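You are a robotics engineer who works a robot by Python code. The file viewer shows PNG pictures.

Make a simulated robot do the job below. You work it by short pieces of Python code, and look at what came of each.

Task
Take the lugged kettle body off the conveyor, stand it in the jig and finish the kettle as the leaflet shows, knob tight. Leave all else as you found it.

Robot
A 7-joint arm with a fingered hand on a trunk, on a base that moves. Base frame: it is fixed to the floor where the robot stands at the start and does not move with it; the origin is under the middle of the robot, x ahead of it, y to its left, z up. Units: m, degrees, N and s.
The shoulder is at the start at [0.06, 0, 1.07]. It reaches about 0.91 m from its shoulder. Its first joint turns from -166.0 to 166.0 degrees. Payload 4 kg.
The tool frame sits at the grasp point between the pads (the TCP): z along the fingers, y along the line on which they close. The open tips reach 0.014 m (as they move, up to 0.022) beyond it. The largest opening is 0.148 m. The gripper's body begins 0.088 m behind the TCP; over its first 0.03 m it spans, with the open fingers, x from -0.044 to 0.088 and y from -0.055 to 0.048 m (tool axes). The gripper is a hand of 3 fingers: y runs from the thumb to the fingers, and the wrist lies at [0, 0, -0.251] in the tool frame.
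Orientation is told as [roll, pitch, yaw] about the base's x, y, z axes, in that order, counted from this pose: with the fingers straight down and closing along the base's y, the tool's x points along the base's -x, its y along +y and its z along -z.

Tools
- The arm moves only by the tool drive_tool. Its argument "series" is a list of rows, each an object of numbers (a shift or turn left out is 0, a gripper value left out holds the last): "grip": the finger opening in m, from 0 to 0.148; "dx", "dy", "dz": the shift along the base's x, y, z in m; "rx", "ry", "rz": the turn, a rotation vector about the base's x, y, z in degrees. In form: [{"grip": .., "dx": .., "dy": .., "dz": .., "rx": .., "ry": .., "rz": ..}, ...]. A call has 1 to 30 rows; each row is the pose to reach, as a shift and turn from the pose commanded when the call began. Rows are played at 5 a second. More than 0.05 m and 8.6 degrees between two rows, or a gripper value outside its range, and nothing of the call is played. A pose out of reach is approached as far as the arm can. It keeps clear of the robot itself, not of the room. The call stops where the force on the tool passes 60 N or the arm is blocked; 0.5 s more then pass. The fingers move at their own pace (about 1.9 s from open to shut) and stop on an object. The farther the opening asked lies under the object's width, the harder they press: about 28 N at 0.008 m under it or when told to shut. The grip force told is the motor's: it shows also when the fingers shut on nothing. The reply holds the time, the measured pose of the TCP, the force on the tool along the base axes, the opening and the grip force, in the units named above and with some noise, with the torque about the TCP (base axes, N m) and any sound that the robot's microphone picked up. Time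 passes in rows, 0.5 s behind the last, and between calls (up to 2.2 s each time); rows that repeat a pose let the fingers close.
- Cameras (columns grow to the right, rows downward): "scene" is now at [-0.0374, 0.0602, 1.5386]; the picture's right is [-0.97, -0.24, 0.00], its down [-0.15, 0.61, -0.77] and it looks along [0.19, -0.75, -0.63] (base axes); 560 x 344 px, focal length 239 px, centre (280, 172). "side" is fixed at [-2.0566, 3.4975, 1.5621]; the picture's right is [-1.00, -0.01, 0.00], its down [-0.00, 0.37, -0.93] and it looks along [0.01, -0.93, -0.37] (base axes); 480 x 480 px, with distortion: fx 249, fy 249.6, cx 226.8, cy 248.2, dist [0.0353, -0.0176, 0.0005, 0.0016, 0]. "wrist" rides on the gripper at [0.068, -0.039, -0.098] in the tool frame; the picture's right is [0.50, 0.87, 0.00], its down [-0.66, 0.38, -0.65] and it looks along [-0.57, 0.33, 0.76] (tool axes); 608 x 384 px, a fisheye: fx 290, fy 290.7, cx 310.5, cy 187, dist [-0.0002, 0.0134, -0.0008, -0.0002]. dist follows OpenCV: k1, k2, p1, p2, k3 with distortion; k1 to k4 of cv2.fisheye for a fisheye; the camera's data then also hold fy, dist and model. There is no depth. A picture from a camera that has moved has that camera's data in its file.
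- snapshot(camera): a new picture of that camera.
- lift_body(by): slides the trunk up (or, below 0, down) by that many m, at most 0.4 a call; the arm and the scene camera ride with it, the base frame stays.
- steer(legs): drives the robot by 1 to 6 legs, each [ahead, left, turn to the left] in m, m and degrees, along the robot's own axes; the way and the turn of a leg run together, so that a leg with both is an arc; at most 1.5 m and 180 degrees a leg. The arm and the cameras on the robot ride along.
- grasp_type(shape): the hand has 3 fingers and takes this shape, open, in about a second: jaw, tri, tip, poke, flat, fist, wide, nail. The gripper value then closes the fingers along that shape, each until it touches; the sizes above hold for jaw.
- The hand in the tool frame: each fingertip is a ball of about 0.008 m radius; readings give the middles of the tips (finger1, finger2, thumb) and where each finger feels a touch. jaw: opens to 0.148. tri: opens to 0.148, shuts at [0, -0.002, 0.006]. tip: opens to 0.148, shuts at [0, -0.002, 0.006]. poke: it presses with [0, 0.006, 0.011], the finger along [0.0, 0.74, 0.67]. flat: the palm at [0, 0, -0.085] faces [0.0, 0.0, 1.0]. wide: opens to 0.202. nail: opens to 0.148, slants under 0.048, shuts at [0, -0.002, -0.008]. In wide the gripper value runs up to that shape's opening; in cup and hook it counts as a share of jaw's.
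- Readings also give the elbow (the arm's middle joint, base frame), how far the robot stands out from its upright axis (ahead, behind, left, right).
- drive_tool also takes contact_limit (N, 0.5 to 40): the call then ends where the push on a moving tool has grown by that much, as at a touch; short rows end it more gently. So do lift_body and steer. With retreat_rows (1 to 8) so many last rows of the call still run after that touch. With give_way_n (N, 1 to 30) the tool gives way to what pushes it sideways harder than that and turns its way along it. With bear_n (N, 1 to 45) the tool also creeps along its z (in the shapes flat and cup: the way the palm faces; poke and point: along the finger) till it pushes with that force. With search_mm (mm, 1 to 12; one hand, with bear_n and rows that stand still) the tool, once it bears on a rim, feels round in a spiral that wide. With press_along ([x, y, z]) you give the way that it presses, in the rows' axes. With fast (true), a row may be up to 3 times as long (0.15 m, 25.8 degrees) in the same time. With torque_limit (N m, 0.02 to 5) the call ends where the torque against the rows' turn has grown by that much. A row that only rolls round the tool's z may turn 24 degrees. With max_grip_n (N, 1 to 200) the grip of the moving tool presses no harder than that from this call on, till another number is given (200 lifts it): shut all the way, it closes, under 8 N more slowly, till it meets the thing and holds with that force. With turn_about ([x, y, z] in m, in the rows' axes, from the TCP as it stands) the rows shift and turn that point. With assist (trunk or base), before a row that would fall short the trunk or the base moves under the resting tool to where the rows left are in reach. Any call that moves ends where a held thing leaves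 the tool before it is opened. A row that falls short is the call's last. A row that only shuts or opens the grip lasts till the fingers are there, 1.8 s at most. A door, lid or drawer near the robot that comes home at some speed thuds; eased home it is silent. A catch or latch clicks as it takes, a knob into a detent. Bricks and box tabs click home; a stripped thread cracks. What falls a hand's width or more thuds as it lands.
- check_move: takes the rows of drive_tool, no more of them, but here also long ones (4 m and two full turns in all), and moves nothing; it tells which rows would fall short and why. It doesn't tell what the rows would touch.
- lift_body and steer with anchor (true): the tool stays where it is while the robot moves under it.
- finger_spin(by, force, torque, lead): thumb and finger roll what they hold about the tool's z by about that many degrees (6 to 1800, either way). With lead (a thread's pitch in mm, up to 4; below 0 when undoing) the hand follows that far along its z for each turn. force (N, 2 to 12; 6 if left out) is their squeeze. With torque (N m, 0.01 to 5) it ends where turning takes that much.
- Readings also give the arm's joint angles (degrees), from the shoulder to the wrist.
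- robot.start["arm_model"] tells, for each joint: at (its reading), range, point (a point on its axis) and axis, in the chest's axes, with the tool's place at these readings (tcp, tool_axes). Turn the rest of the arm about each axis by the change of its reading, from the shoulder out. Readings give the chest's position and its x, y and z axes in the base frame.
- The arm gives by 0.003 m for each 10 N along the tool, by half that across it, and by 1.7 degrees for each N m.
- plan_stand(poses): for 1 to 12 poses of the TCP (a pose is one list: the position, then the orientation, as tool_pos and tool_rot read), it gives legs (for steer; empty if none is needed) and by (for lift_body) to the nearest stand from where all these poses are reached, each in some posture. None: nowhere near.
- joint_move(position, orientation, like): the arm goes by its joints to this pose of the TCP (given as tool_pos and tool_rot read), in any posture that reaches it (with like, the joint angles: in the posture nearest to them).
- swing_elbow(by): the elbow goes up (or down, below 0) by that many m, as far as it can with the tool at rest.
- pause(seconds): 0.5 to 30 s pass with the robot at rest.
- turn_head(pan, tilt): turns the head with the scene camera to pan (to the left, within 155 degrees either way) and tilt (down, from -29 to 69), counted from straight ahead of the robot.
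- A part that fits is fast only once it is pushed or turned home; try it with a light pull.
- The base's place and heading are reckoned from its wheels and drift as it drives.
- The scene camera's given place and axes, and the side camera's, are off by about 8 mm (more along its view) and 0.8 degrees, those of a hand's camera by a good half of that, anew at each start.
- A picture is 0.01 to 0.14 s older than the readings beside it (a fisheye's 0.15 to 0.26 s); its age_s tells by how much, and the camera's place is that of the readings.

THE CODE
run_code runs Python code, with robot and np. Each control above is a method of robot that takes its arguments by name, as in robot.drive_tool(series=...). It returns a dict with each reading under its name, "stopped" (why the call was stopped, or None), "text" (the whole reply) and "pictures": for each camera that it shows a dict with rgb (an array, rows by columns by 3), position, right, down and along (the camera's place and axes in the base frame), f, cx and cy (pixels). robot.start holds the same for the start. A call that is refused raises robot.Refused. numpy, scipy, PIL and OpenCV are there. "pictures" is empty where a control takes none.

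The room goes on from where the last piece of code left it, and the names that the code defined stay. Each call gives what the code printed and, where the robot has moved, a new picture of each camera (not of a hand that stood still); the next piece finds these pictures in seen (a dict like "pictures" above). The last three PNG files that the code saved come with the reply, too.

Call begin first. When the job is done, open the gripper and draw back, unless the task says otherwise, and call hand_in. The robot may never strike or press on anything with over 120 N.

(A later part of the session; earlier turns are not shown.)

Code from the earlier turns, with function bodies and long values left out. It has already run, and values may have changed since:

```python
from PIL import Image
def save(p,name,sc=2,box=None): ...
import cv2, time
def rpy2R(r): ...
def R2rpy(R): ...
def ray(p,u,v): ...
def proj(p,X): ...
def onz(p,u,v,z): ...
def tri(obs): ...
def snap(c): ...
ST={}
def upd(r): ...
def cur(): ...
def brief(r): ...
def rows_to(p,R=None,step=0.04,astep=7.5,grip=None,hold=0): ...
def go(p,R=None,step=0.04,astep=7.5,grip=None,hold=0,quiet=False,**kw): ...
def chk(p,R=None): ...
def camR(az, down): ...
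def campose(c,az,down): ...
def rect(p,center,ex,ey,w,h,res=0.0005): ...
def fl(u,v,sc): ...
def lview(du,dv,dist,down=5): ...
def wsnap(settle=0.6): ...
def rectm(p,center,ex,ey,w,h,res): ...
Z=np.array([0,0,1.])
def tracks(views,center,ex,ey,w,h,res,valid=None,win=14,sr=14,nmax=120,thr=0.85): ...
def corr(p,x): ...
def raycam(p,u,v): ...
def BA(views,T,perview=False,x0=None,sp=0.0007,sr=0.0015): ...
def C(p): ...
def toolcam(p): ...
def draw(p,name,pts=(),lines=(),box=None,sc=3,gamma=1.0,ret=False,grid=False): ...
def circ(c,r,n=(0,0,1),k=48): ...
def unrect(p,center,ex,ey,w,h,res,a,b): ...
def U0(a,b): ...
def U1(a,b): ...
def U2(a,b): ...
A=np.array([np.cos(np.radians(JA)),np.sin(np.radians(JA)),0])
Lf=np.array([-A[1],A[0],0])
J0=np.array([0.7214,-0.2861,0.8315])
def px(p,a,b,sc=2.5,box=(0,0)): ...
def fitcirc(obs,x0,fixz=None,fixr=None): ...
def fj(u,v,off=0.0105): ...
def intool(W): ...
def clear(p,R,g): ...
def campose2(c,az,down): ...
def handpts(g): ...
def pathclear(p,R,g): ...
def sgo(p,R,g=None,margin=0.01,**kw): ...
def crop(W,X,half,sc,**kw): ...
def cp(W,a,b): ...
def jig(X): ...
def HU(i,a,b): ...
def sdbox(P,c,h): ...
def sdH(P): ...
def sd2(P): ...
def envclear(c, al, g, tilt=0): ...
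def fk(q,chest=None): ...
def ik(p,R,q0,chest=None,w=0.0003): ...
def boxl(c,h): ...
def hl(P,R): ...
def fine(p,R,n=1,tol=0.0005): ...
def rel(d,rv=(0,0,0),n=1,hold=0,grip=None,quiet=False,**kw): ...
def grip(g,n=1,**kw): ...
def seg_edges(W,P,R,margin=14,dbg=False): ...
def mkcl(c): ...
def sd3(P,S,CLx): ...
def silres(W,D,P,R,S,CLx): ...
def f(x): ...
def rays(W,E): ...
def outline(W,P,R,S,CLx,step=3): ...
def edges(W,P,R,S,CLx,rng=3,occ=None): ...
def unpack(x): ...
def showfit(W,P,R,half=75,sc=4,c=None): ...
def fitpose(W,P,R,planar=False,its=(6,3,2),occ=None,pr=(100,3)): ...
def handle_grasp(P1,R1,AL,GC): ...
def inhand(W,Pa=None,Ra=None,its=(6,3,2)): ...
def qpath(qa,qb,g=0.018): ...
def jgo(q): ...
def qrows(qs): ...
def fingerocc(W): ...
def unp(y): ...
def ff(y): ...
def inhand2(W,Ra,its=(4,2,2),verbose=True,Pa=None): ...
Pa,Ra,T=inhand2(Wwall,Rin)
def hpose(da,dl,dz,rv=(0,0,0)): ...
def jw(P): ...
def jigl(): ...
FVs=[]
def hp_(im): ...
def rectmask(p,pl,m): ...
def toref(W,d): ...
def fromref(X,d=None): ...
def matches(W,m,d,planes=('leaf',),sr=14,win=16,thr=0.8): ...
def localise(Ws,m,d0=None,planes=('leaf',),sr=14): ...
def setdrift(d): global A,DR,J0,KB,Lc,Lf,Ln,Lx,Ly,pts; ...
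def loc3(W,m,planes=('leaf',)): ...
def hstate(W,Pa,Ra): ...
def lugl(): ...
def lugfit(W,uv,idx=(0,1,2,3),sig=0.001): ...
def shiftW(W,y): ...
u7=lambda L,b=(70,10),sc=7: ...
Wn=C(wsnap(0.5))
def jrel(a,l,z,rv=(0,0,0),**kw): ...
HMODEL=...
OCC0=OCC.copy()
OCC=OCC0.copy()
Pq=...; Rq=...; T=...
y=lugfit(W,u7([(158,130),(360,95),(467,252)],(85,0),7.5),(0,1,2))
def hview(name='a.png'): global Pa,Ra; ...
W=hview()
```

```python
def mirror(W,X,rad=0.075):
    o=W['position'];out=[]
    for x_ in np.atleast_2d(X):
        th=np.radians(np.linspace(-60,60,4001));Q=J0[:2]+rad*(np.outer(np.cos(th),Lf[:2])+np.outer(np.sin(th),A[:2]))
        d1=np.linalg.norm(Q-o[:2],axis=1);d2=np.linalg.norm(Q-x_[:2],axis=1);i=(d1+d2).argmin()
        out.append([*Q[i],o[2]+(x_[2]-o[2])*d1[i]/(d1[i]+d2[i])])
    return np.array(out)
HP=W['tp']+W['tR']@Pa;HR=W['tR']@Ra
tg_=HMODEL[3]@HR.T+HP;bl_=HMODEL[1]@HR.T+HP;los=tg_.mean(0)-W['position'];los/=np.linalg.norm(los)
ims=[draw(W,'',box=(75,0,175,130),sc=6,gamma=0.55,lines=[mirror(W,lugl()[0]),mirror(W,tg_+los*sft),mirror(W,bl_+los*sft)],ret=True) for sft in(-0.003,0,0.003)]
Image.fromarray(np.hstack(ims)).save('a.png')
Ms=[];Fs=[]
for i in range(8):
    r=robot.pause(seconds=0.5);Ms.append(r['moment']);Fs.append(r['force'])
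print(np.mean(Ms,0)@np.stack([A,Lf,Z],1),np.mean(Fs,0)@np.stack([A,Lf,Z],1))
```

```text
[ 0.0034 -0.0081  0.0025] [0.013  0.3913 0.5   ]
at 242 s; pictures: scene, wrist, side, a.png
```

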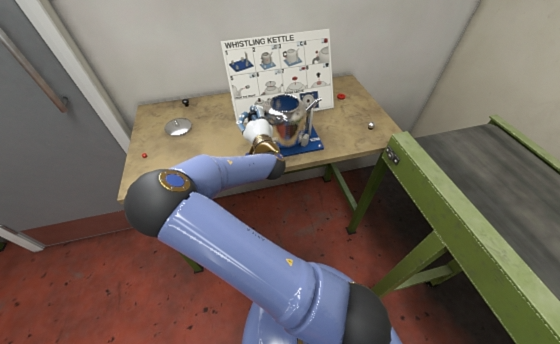

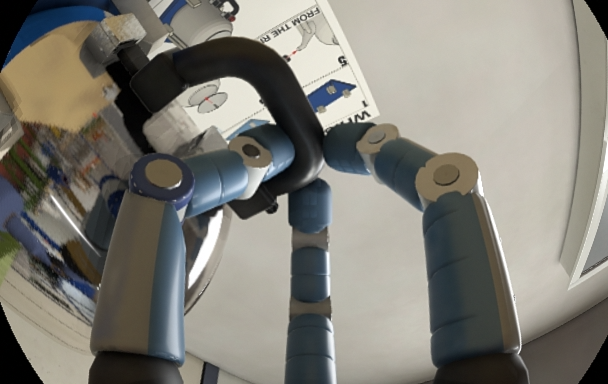

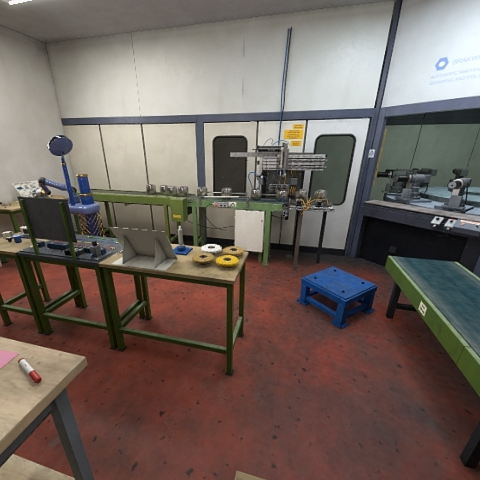

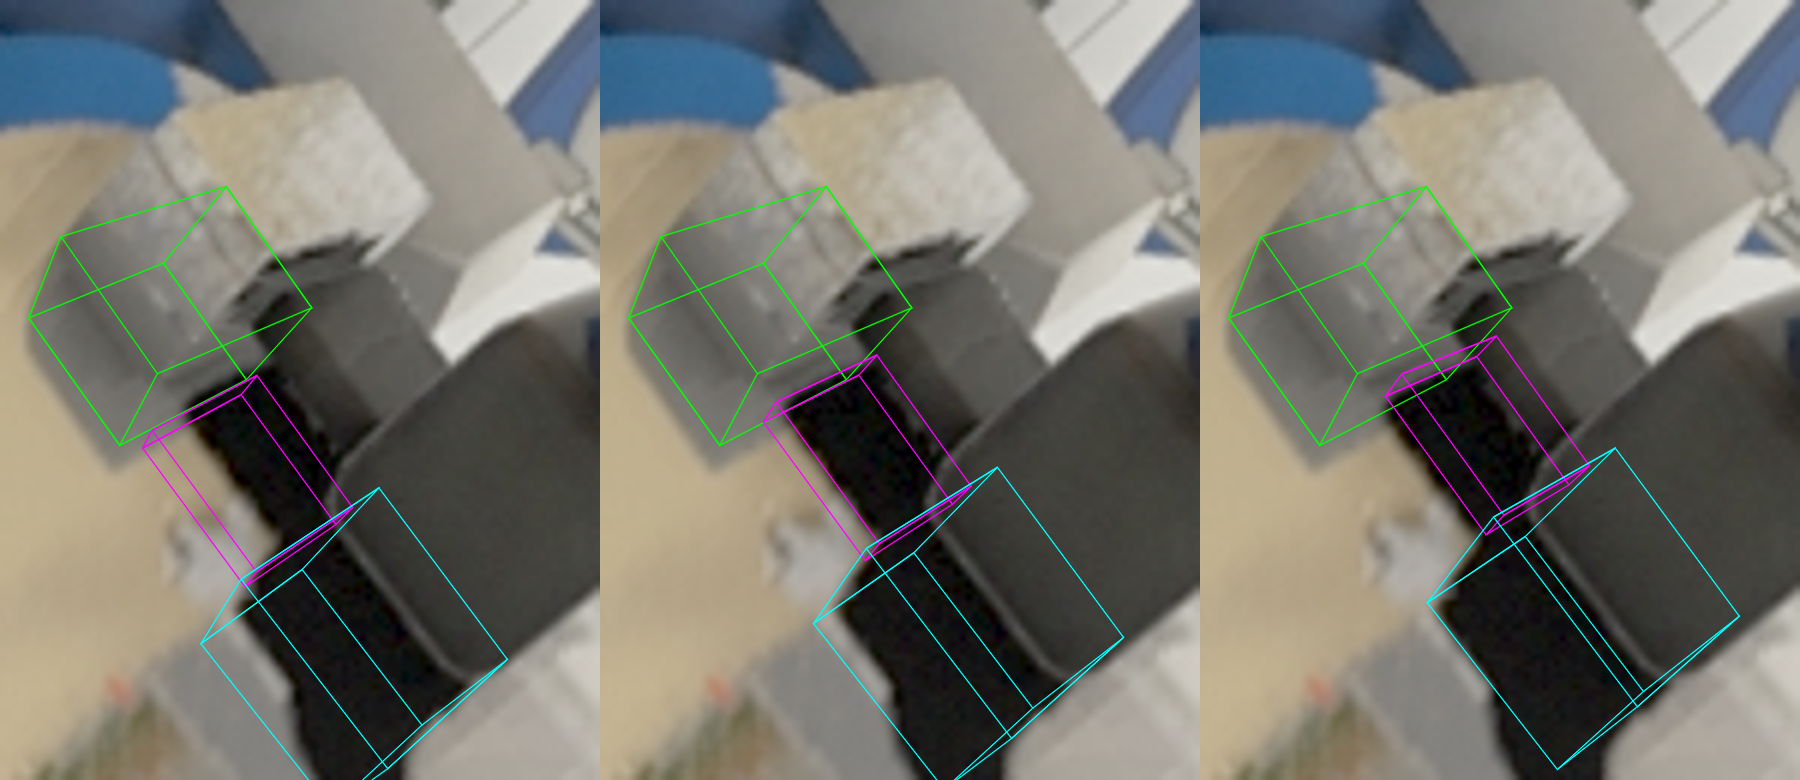

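```python
jrel(0,0,2.0,n=1,hold=1,quiet=True)
jrel(-0.9,0.3,0.5,rv=(0.6,0.9,0),n=1,hold=2,quiet=True)
W=hview('b.png')
r=jrel(0,0,-6.0,n=12,hold=3,contact_limit=1.8)
W=hview();brief(ST)
```

```text
n 147 med 0.08 centre [-30.3 -33.   -0.7] rot [ 3.9  2.9 -4. ] rt 0.23
tongue tips rel slots (a,l,z mm): lower [-1.   1.4  2.9] upper [-0.6  0.7  5. ] rot(a,l,z) [0.6 0.4 0.3]
t 246.5 pos [0.742, -0.1695, 0.9589] rot [85.3, -31.3, -99.0] F [0.4, 0.5, -0.7] M [0.06, -0.01, -0.01] gap 0.0166 gf 6.7 stop stopped in row 10: the force on the tool changed by as much as was asked; the commanded pose now lies on the row's line, as far along as the tool got
   >> touch: [[0.0109, 0.0018, 0.0066], [-0.0088, 0.0029, 0.0052], [-0.0001, -0.012, 0.0056]]
   >> joints allow a turn about the tool's z of: [320.0, -260.0]
   >> stopped in row 10: the force on the tool changed by as much as was asked; the commanded pose now lies on the row's line, as far along as the tool got
n 144 med 0.13 centre [-30.2 -32.6  -0.6] rot [ 3.   2.5 -3.7] rt 0.17
tongue tips rel slots (a,l,z mm): lower [-2.9  2.5 -0. ] upper [-1.5  1.5  2.1] rot(a,l,z) [0.9 1.3 0.7]
t 247.0 pos [0.7421, -0.1695, 0.9589] rot [85.3, -31.3, -99.0] F [0.4, -0.3, -0.7] M [0.07, -0.02, 0.02] gap 0.0166 gf 7.6 stop None
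   >> mean force: [0.01, 0.21, -0.34]
   >> touch: [[0.0109, 0.0023, 0.0064], [-0.0097, 0.0031, 0.0059], [0.0002, -0.0118, 0.0058]]
at 247 s; pictures: scene, wrist, side, b.png, a.png
```

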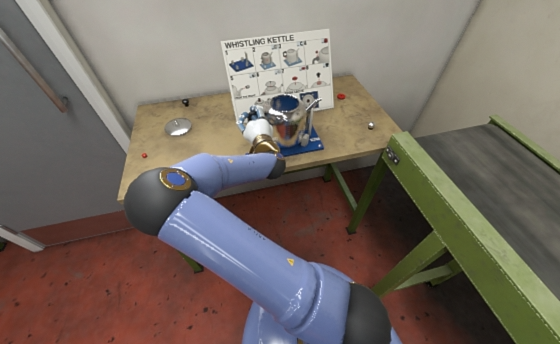

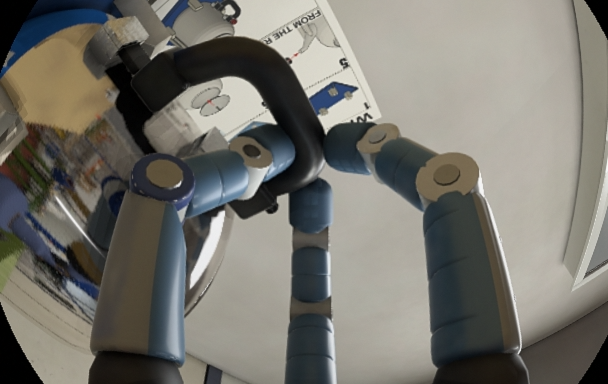

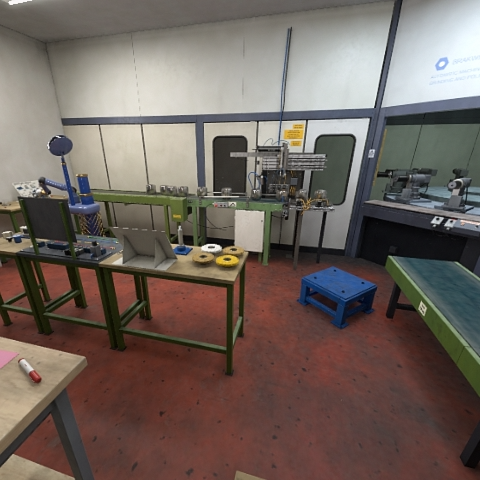

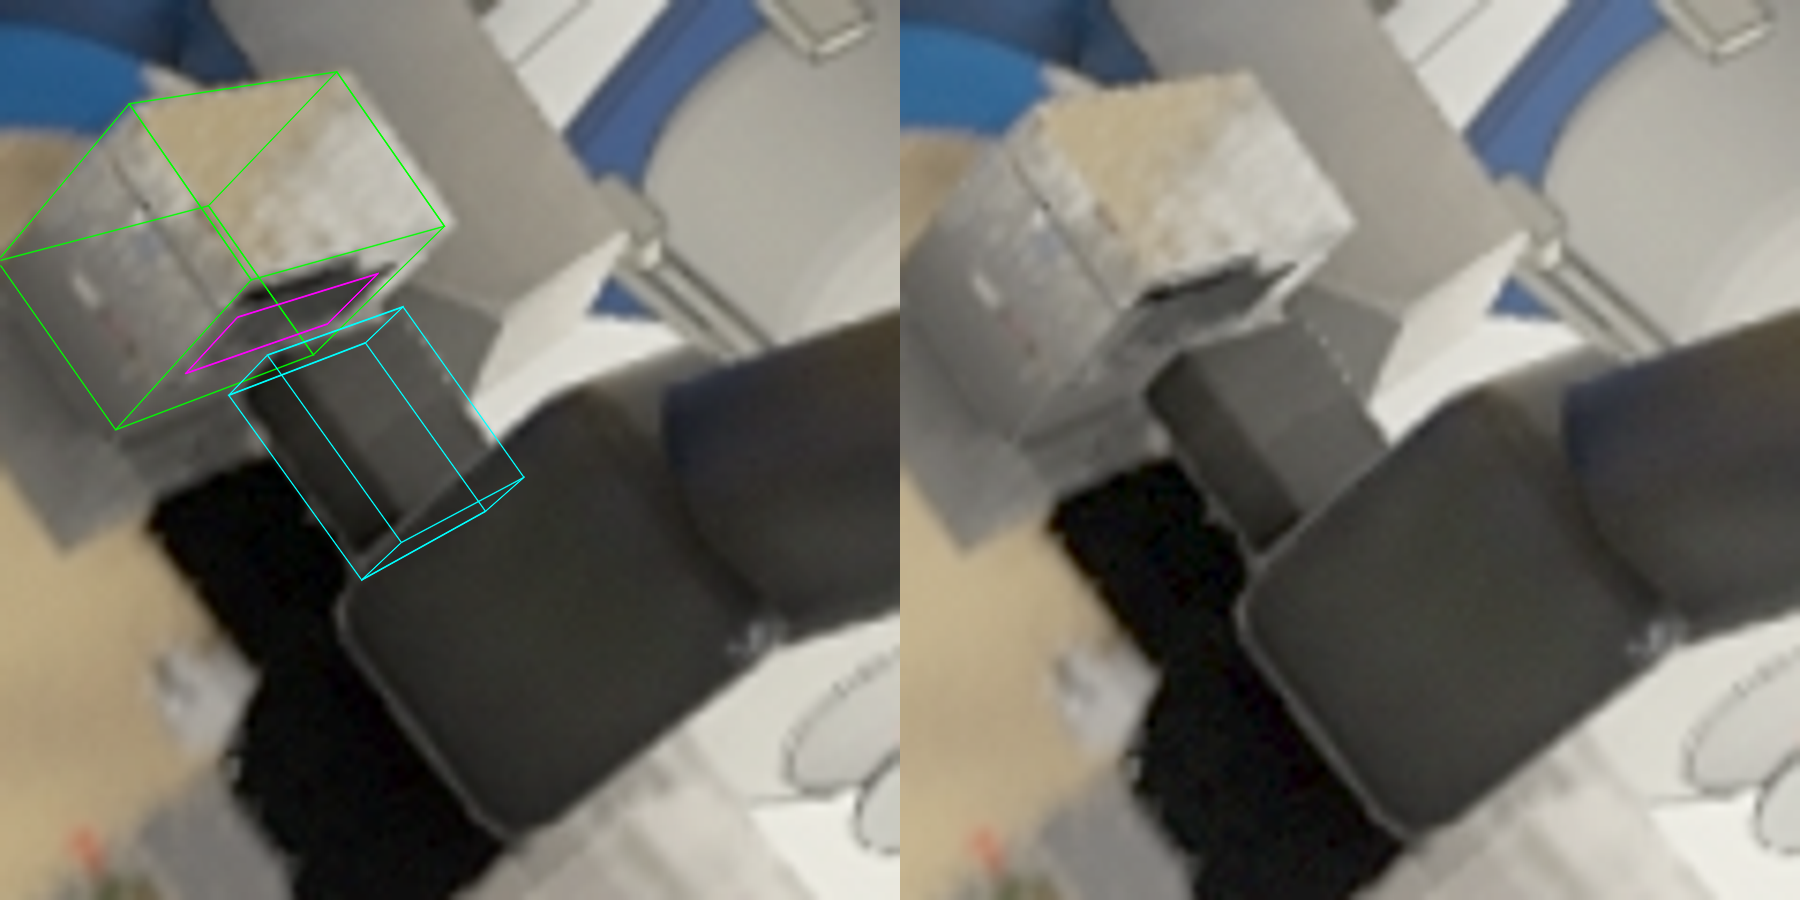

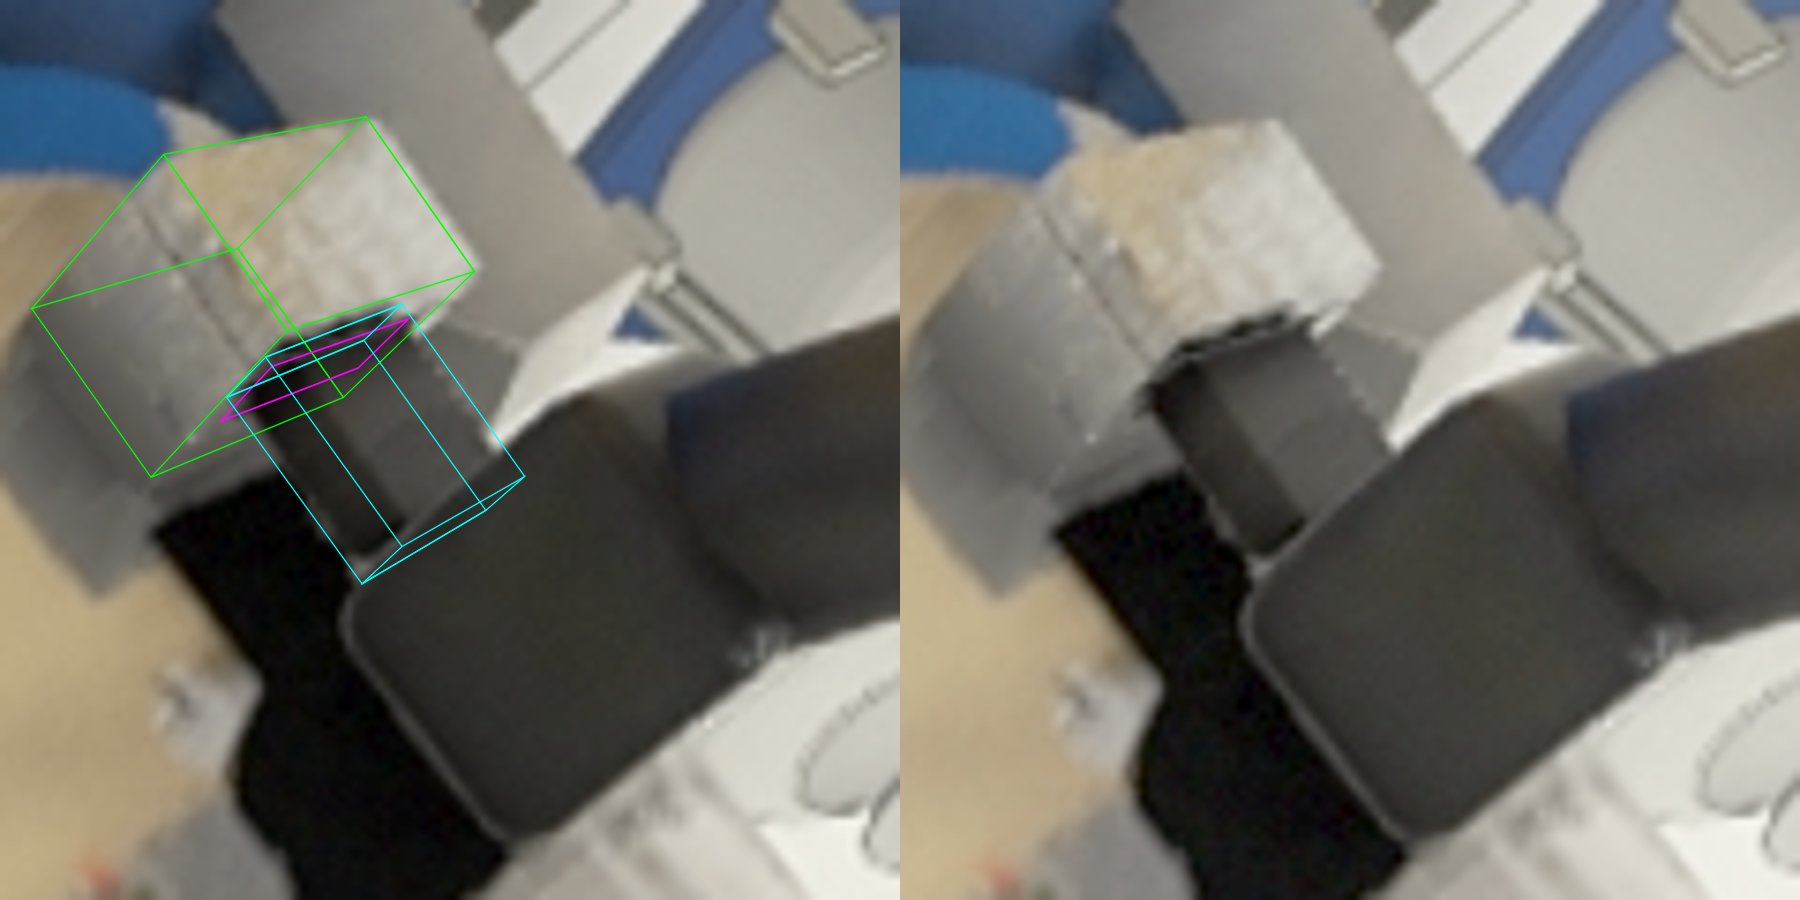

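```python
import re
def mf(r):
    m=re.search(r'mean force: \[(.*?)\]',r['text']);F=np.array([float(v) for v in m.group(1).split(',')]) if m else np.array(r['force']);return np.array([F@A,F@Lf,F[2]])
def jm(r): M=np.array(r['moment']);return np.array([M@A,M@Lf,M[2]])
for i in range(5):
    r=jrel(0,0,-1.0,n=1,hold=3,quiet=True);F=mf(r);print(i,r['tool_pos'],np.round(F,2),np.round(jm(r),2),r['stopped'])
    if np.linalg.norm(F+[0,0,0.5])>2.2: break
W=hview();brief(ST)
```

```text
0 [0.7419, -0.1699, 0.9579] [-0.46  1.17  1.87] [0.04 0.   0.  ] None
n 141 med 0.1 centre [-29.9 -32.4  -0.6] rot [ 3.   2.8 -4.2] rt 0.17
tongue tips rel slots (a,l,z mm): lower [-2.9  1.5 -0.9] upper [-1.5  1.1  1.2] rot(a,l,z) [0.4 1.2 0.4]
t 248.3 pos [0.7419, -0.17, 0.9579] rot [85.4, -31.3, -99.0] F [-0.1, 1.1, 2.3] M [-0.01, -0.02, 0.01] gap 0.0166 gf 6.9 stop None
   >> mean force: [0.11, 1.32, 1.75]
   >> touch: [[0.0111, 0.0032, 0.0076], [-0.0102, 0.0033, 0.005], [0.0001, -0.0114, 0.0061]]
at 248 s; pictures: scene, wrist, side, a.png
```

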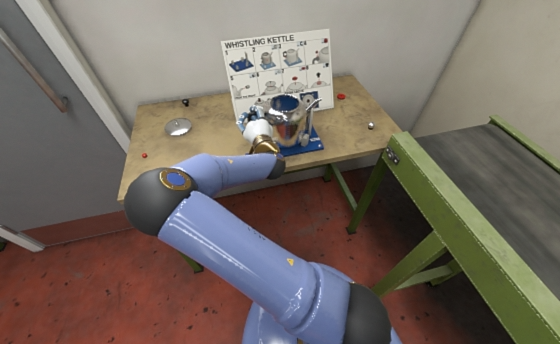

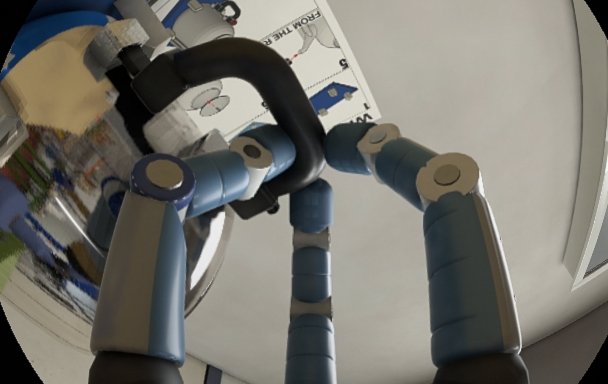

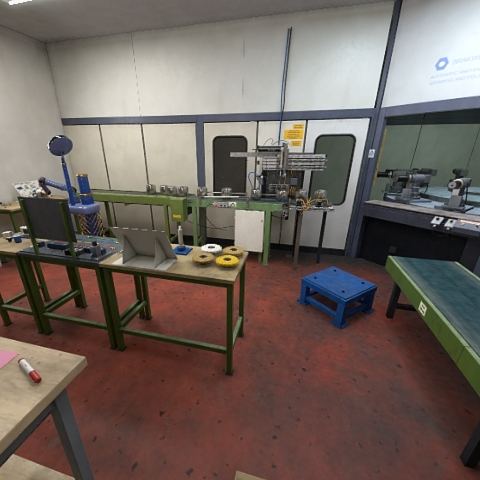

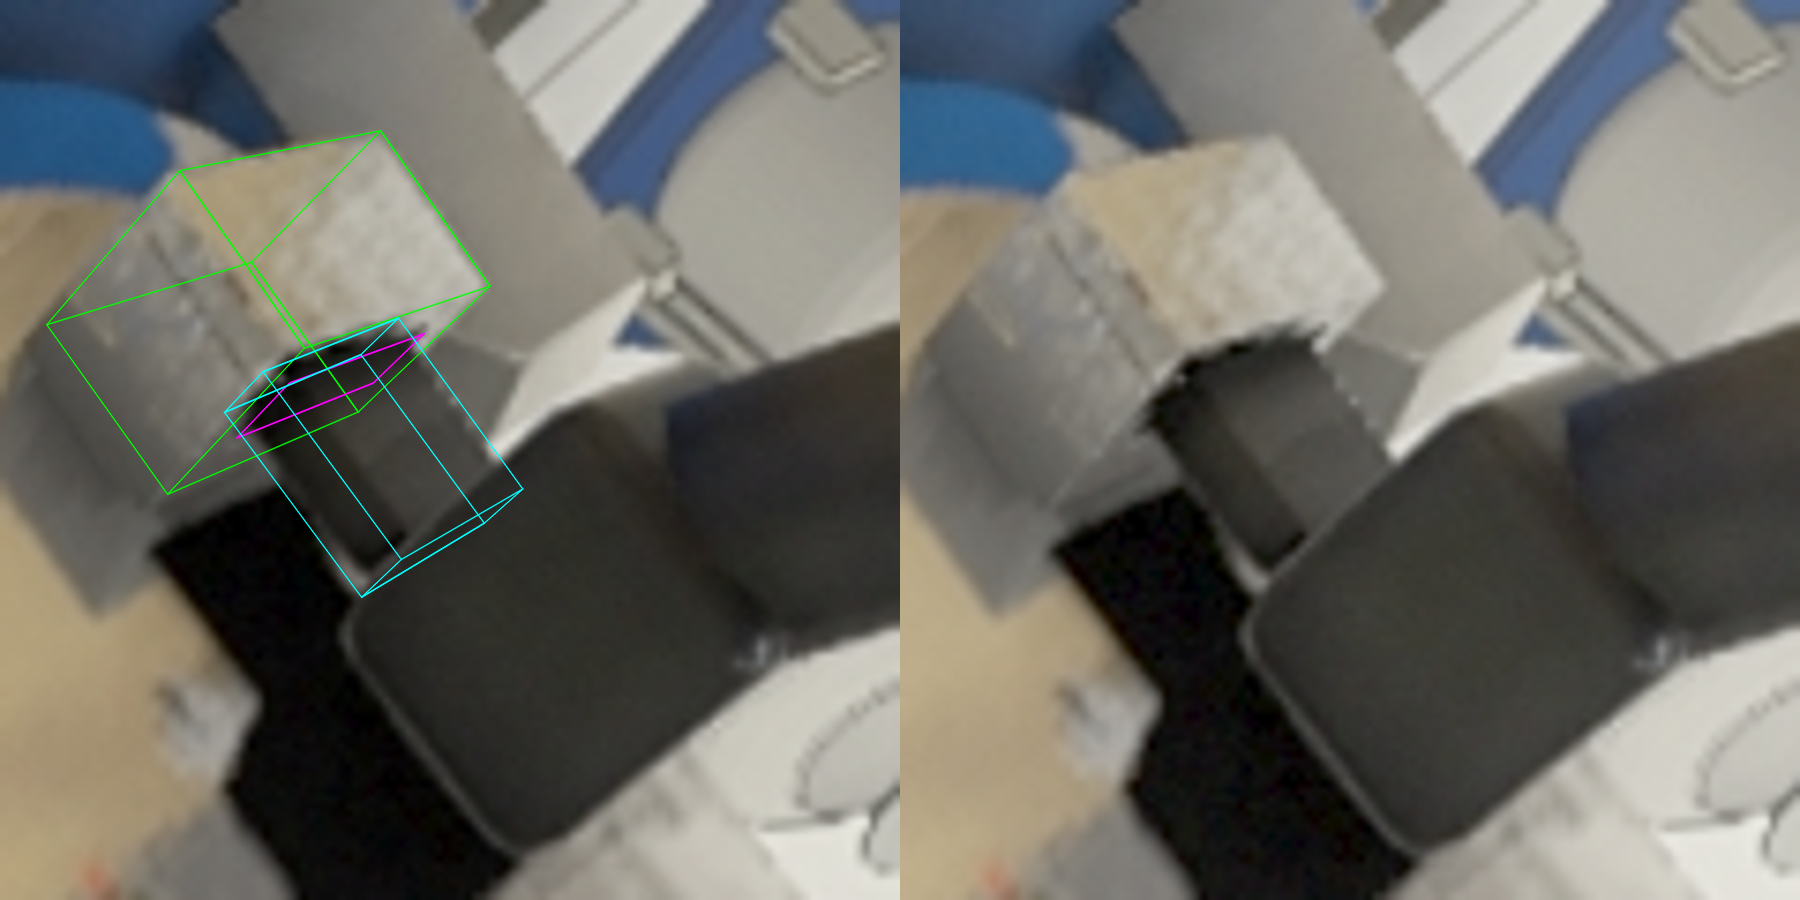

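```python
pos=np.zeros(2)
for tgt in [(-0.8,0),(-1.6,0),(-1.6,0.9),(-0.8,0.9),(0,0.9),(0.9,0.6),(1.2,0),(0.9,-0.9),(0,-0.9),(-1,-0.9)]:
    d=np.array(tgt)-pos;pos=np.array(tgt,float)
    r=jrel(d[0],d[1],0,n=1,hold=4,quiet=True);F=mf(r);print(tgt,r['tool_pos'],np.round(F,2),np.round(jm(r),2),r['stopped'])
    if F[2]<0.3 or np.linalg.norm(F)>5 or r['stopped']: break
W=hview();brief(ST)
```

```text
(-0.8, 0) [0.7419, -0.17, 0.9579] [-0.26  1.35  2.33] [ 0.   -0.04  0.04] None
(-1.6, 0) [0.74, -0.1711, 0.9577] [0.14 0.71 1.05] [0.03 0.01 0.01] None
(-1.6, 0.9) [0.7411, -0.1693, 0.9572] [-0.38 -0.16 -0.51] [ 0.    0.   -0.03] None
n 140 med 0.08 centre [-30.  -32.7  -0.8] rot [ 4.   2.4 -4.7] rt 0.26
tongue tips rel slots (a,l,z mm): lower [-2.2  2.1 -1.2] upper [-2.   2.2  0.9] rot(a,l,z) [-0.1  0.2  0.8]
t 252.2 pos [0.741, -0.1693, 0.9572] rot [85.2, -31.2, -99.1] F [-0.2, -1.3, 0.6] M [0.01, 0.02, -0.02] gap 0.0163 gf 6.5 stop None
   >> mean force: [0.33, -0.26, -0.29]
   >> touch: [[0.0112, 0.0019, 0.007], [-0.0096, 0.0026, 0.0058], [-0.0013, -0.0106, 0.0072]]
at 252 s; pictures: scene, wrist, side, a.png
```

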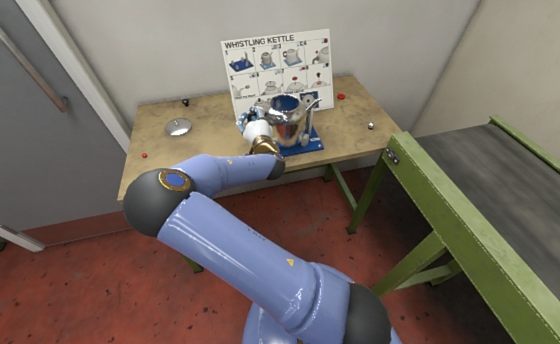

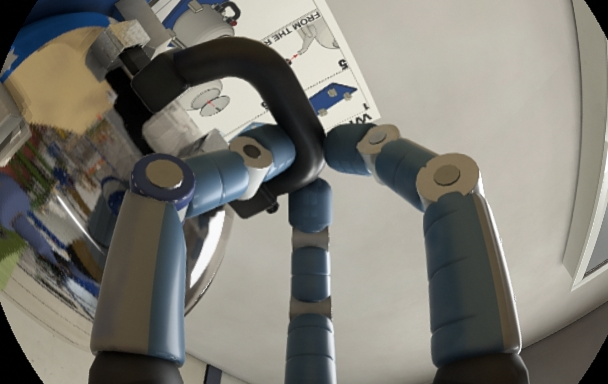

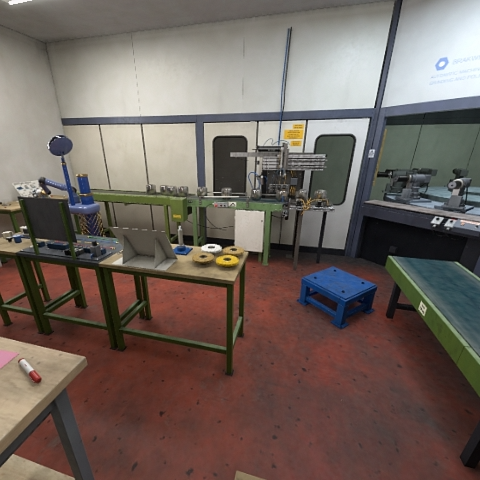

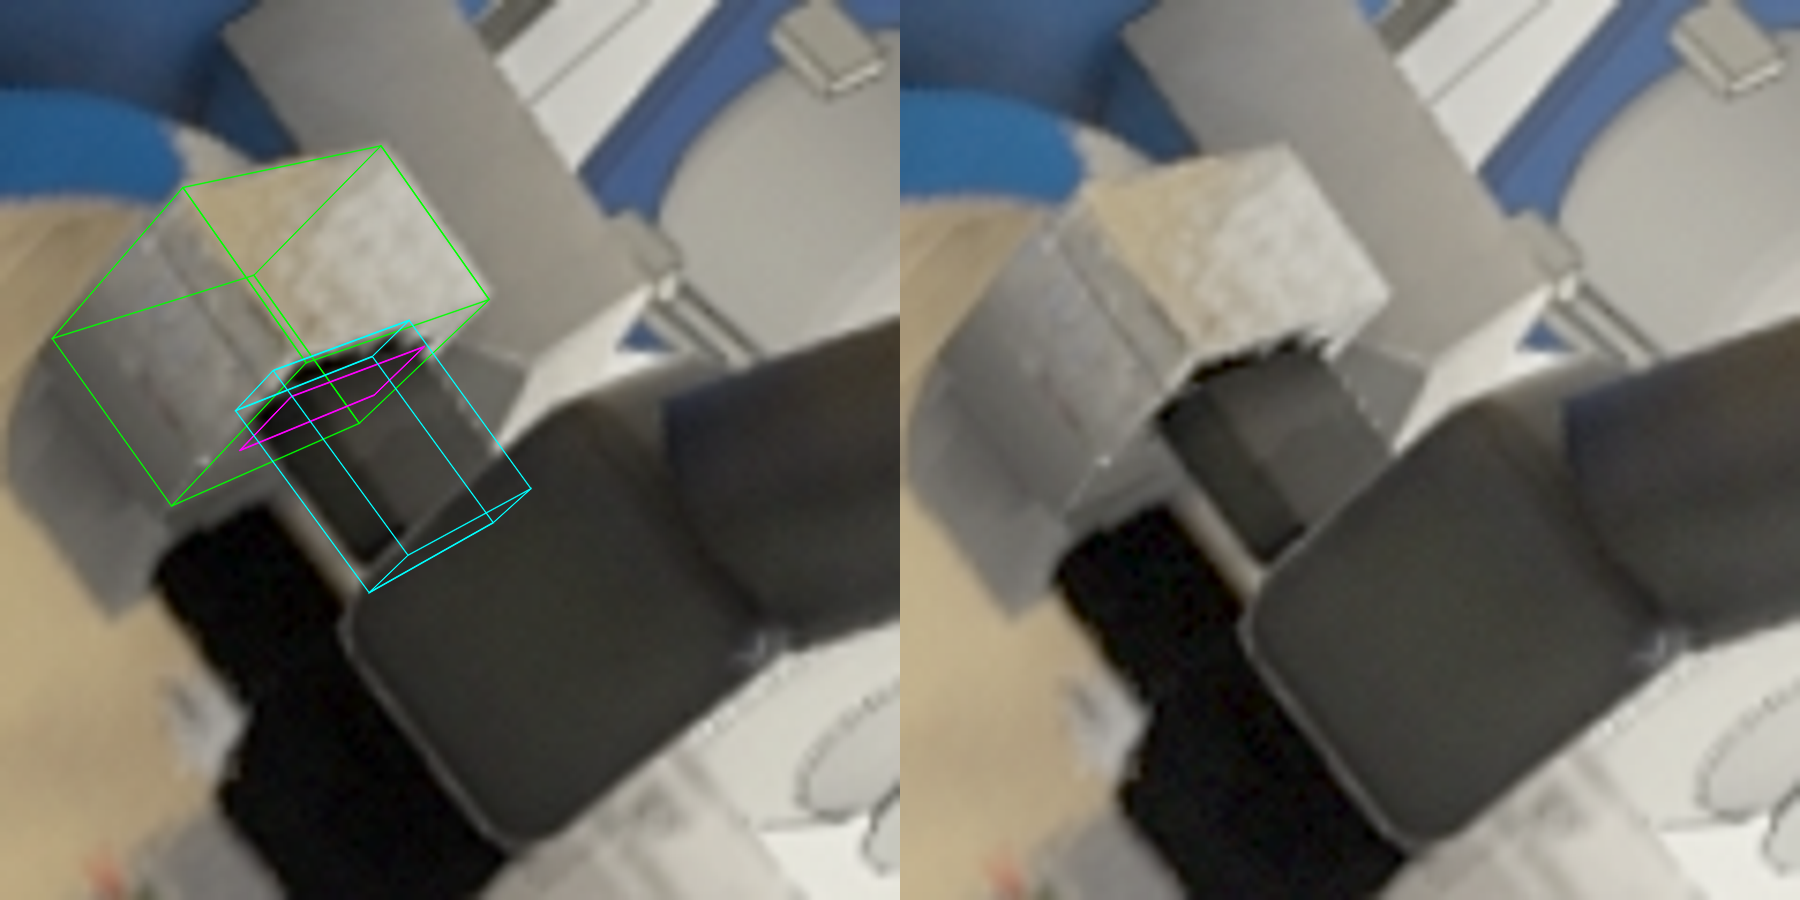

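```python
for i in range(14):
    r=jrel(0,0,-1.0,n=1,hold=3,quiet=True);F=mf(r);print(i,r['tool_pos'],np.round(F,2),np.round(jm(r),2),r['stopped'],r.get('sound'))
    if np.linalg.norm(F+[0,0,0.5])>3 or r['stopped']: break
W=hview();brief(ST)
```

```text
0 [0.7403, -0.1695, 0.9556] [ 0.19 -0.12 -0.25] [ 0.01 -0.01  0.01] None None
1 [0.7402, -0.1692, 0.9551] [ 0.26 -0.05 -0.46] [-0.02 -0.03  0.  ] None None
2 [0.7402, -0.1696, 0.9558] [-0.   -0.34 -0.25] [ 0.04  0.02 -0.01] None None
3 [0.7413, -0.1703, 0.9521] [ 0.37  0.47 -0.25] [ 0.05 -0.02  0.  ] None None
4 [0.7414, -0.1703, 0.9518] [ 0.04 -0.03 -0.32] [0.03 0.01 0.  ] None None
5 [0.7403, -0.1689, 0.9515] [ 0.02 -0.1  -0.48] [-0.01 -0.01  0.  ] None None
6 [0.7403, -0.1701, 0.9509] [ 0.22 -0.13 -0.7 ] [0.   0.03 0.02] None None
7 [0.7415, -0.1704, 0.9481] [-0.55 -0.41 -0.12] [ 0.06  0.01 -0.02] None None
8 [0.7415, -0.1703, 0.9481] [-0.18 -0.42 -0.28] [-0.01  0.02 -0.02] None None
9 [0.74, -0.1702, 0.9467] [0.26 0.49 0.47] [ 0.01 -0.02  0.02] None None
10 [0.74, -0.1699, 0.9463] [0.06 0.59 2.51] [ 0.   -0.01  0.  ] None None
n 131 med 0.09 centre [-29.8 -32.6  -0.9] rot [ 3.5  2.2 -4.8] rt 0.21
tongue tips rel slots (a,l,z mm): lower [ -4.1   0.8 -11.3] upper [-3.4  0.9 -9.2] rot(a,l,z) [-0.2  0.7  1. ]
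t 263.2 pos [0.74, -0.1699, 0.9463] rot [85.4, -31.1, -99.0] F [0.3, 0.5, 2.0] M [-0.04, 0.0, 0.0] gap 0.0168 gf 6.9 stop None
   >> mean force: [0.27, 0.66, 2.56]
   >> touch: [[0.0105, 0.0017, 0.0063], [-0.0098, 0.0027, 0.0063], [-0.0001, -0.0111, 0.0073]]
at 263 s; pictures: scene, wrist, side, a.png
```

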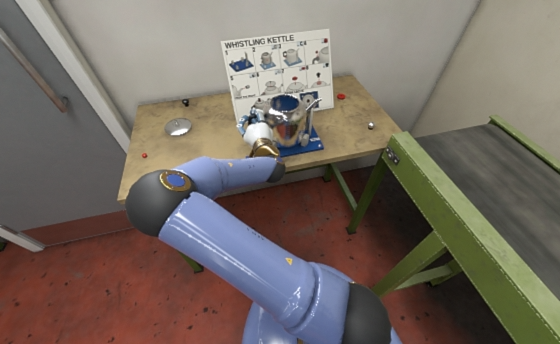

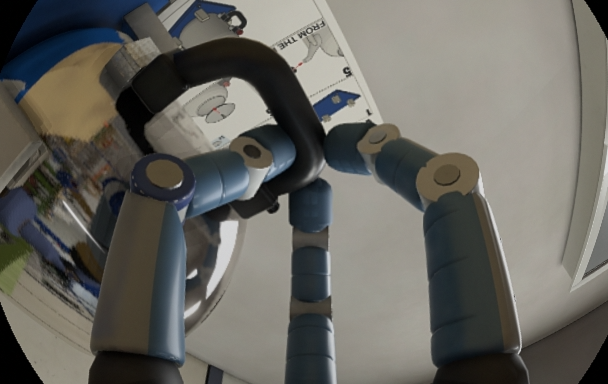

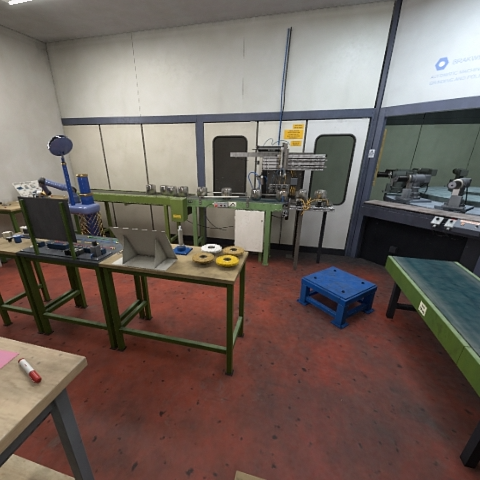

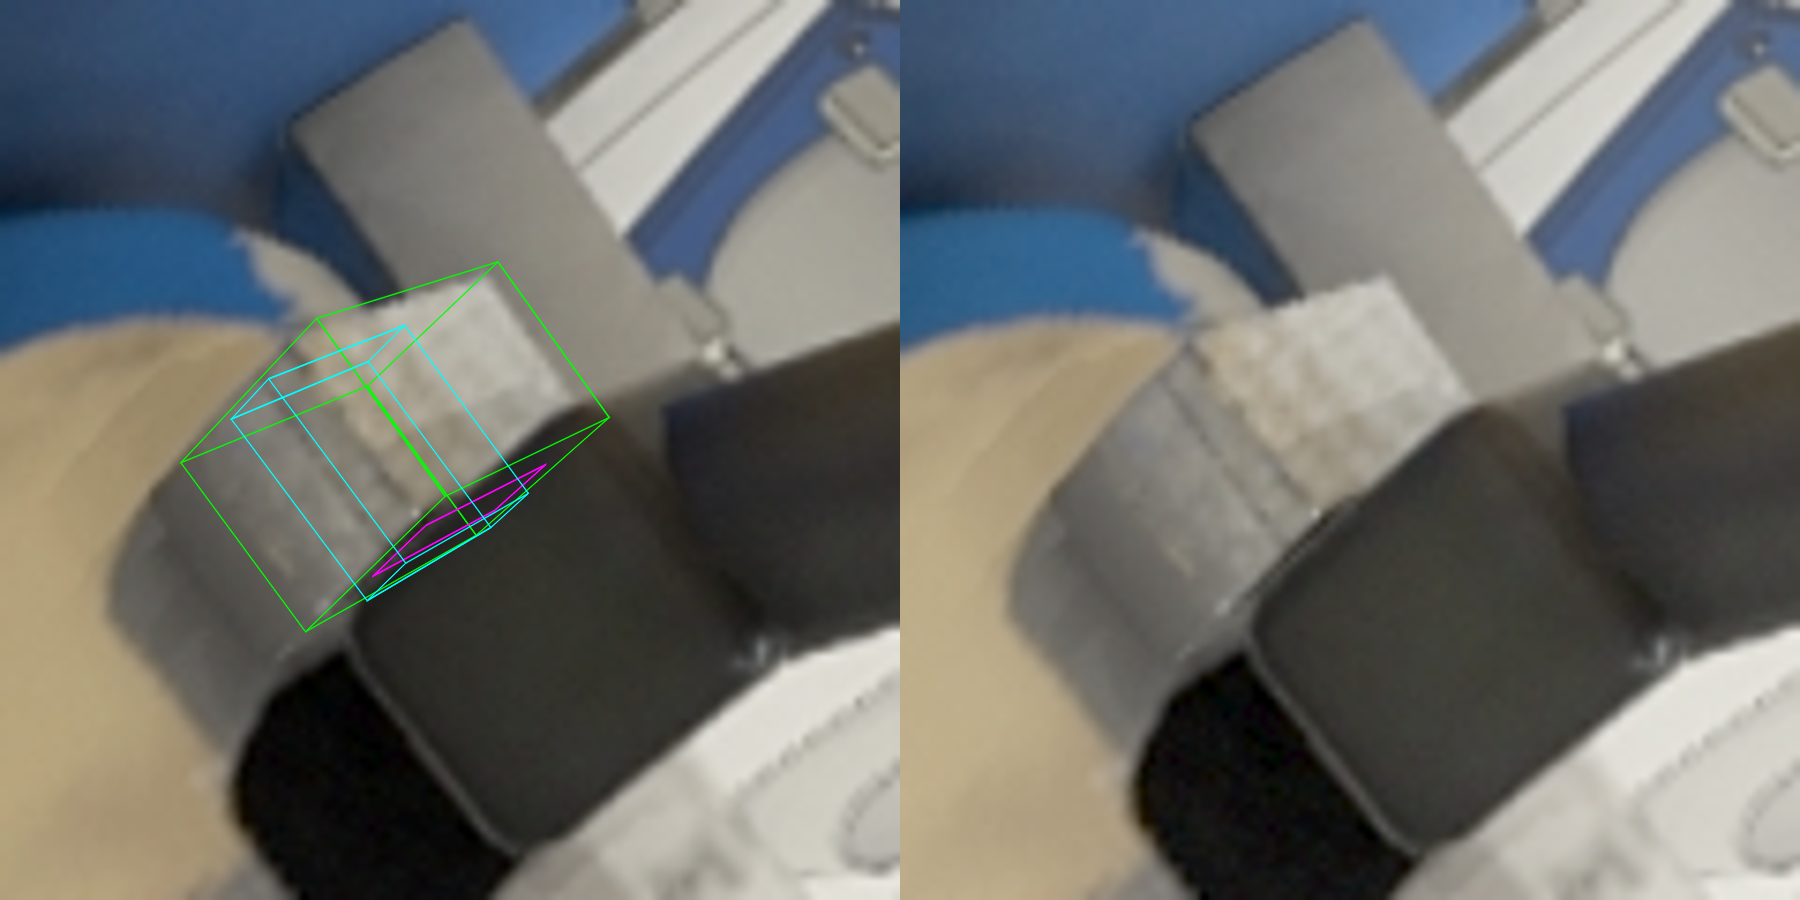

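```python
def extra(r):
    known=('time','tool_pos','tool_rot','force','moment','finger_gap','grasp_force','shape','fingertips','joint angles','elbow','trunk travel','robot x','stands out','chest ','head pan','mean force','touch','joints allow')
    return [l for l in r['text'].split('\n') if not l.startswith(known)]
for i in range(4):
    r=jrel(0,0,-0.8,n=1,hold=3,quiet=True);F=mf(r);print(i,r['tool_pos'],np.round(F,2),np.round(jm(r),2),r['finger_gap'],extra(r))
    if np.linalg.norm(F+[0,0,0.5])>8 or r['stopped']: break
W=hview();brief(ST)
```

```text
0 [0.7406, -0.17, 0.9461] [0.06 0.31 2.87] [-0.02 -0.03 -0.03] 0.0168 []
1 [0.7411, -0.1705, 0.9459] [0.36 0.81 4.26] [0. 0. 0.] 0.0162 ['heard: snap']
2 [0.7412, -0.1697, 0.9458] [0.5  0.95 5.19] [-0.   -0.07  0.01] 0.0173 []
3 [0.7411, -0.1699, 0.9457] [0.19 1.07 5.5 ] [-0.01 -0.02  0.  ] 0.0172 []
n 129 med 0.08 centre [-29.3 -31.7  -0.8] rot [ 4.1  2.2 -5.1] rt 0.24
tongue tips rel slots (a,l,z mm): lower [ -1.6   1.3 -11.5] upper [-1.7  1.8 -9.4] rot(a,l,z) [-0.4 -0.1  1. ]
t 267.6 pos [0.7411, -0.1699, 0.9457] rot [85.4, -31.2, -99.0] F [1.0, 0.2, 6.3] M [0.0, -0.06, 0.03] gap 0.0177 gf 6.9 stop None
   >> mean force: [0.55, 1.48, 5.97]
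   >> touch: [[0.0113, 0.0043, 0.0067], [-0.0099, 0.0039, 0.0077], [-0.0003, -0.0107, 0.0062]]
at 268 s; pictures: scene, wrist, side, a.png
```

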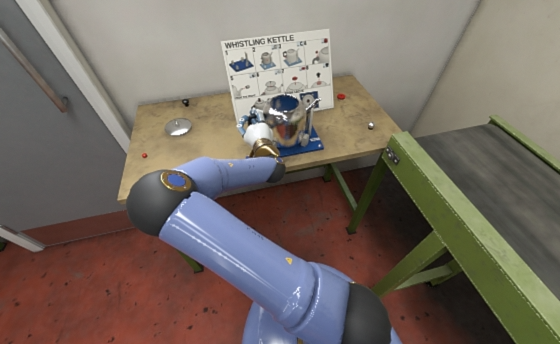

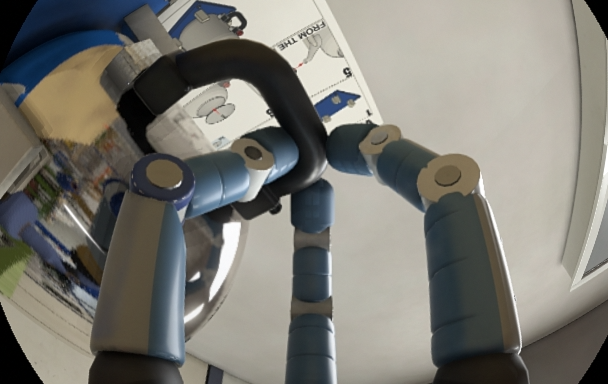

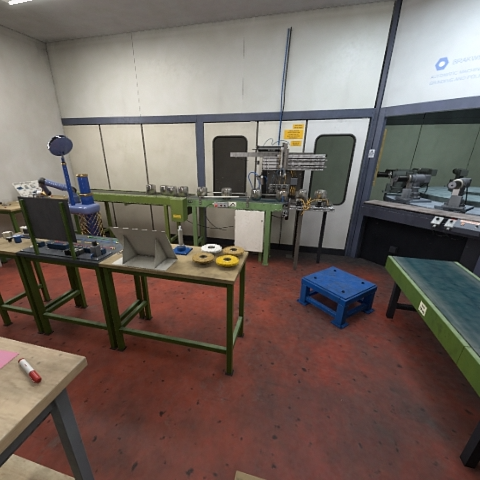

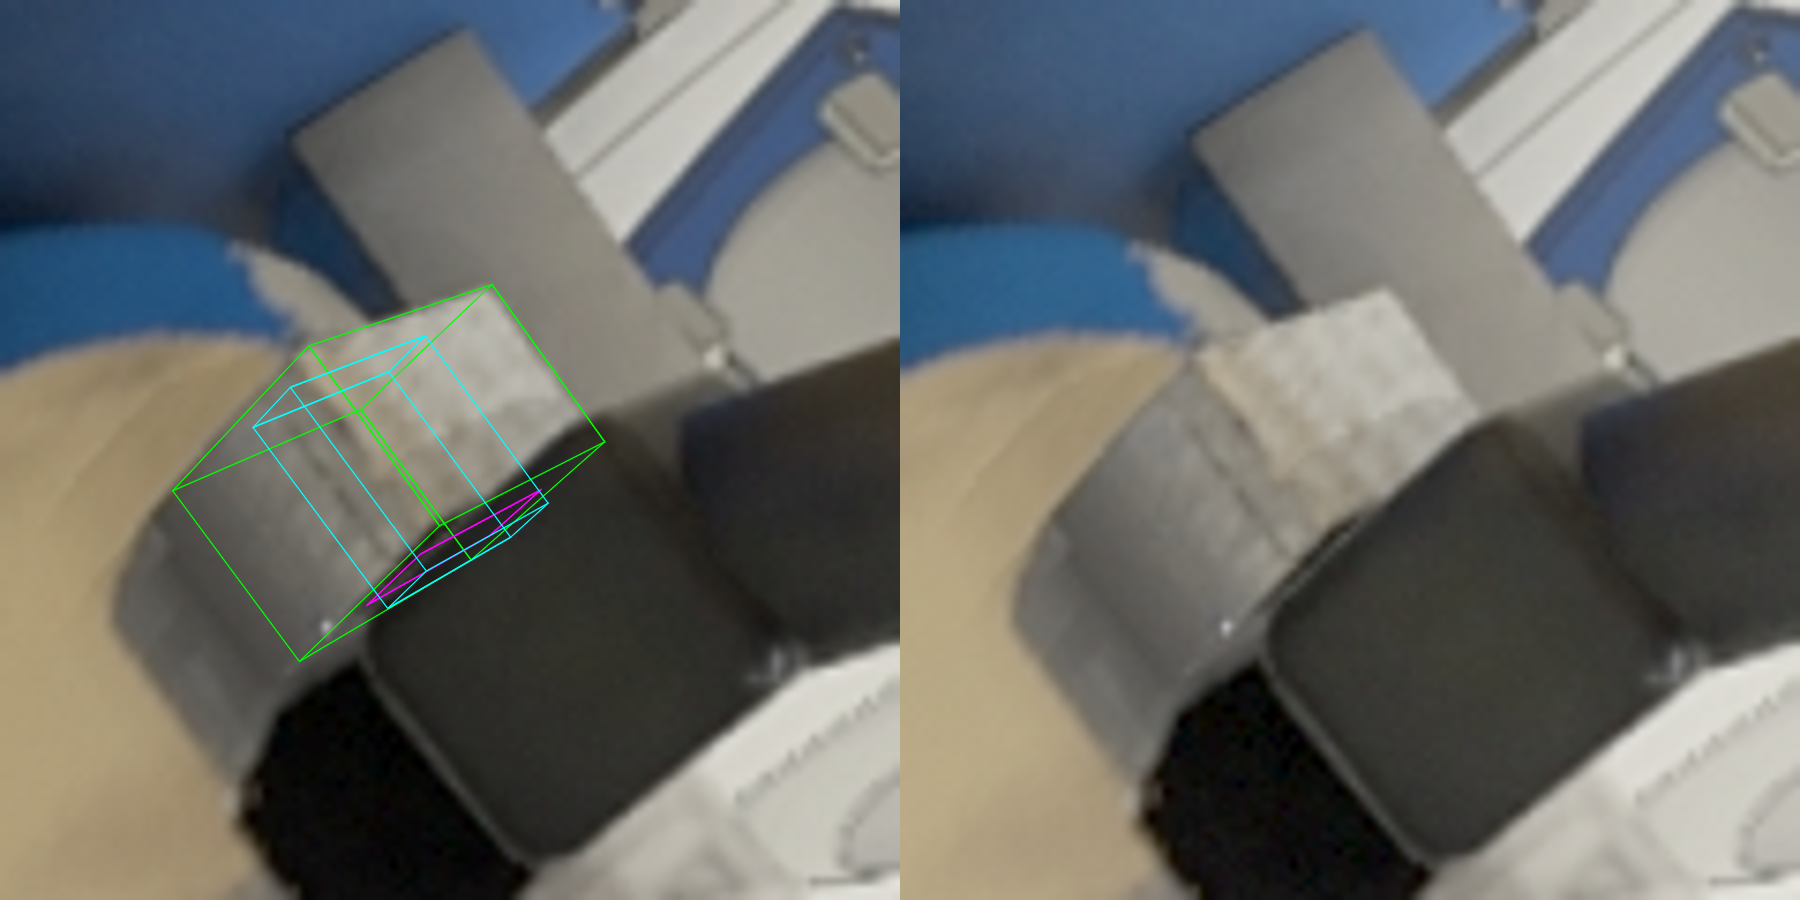

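```python
for i in range(7):
    r=jrel(0,0,0.8,n=1,hold=3,quiet=True);F=mf(r);print(i,r['tool_pos'],np.round(F,2),np.round(jm(r),2),r['finger_gap'],extra(r))
    if F[2]<-1.6 or r['stopped']: break
W=hview()
```

```text
0 [0.7411, -0.1699, 0.9457] [0.71 1.33 5.97] [ 0.   -0.04  0.02] 0.0177 []
1 [0.7412, -0.1696, 0.946] [0.13 0.62 4.12] [ 0.01 -0.02  0.02] 0.0172 []
2 [0.7407, -0.17, 0.9472] [0.46 0.32 3.4 ] [-0.02 -0.01  0.02] 0.0181 []
3 [0.7407, -0.1699, 0.9476] [0.27 0.28 2.29] [ 0.01 -0.01 -0.02] 0.0183 []
4 [0.7408, -0.1698, 0.9477] [ 0.08 -0.54  1.89] [0.02 0.01 0.02] 0.0185 []
5 [0.7418, -0.1705, 0.9489] [ 0.15 -0.11 -0.28] [-0.    0.01 -0.01] 0.0187 []
6 [0.7419, -0.1704, 0.9494] [-0.13 -0.44 -1.51] [ 0.04 -0.01  0.01] 0.0183 []
n 122 med 0.09 centre [-30.5 -33.4  -0.5] rot [ 5.4  1.3 -4.5] rt 0.28
tongue tips rel slots (a,l,z mm): lower [ 0.7  1.2 -9.9] upper [-0.6  0.9 -7.8] rot(a,l,z) [ 0.2 -1.2  1.8]
at 274 s; pictures: scene, wrist, side, a.png
```

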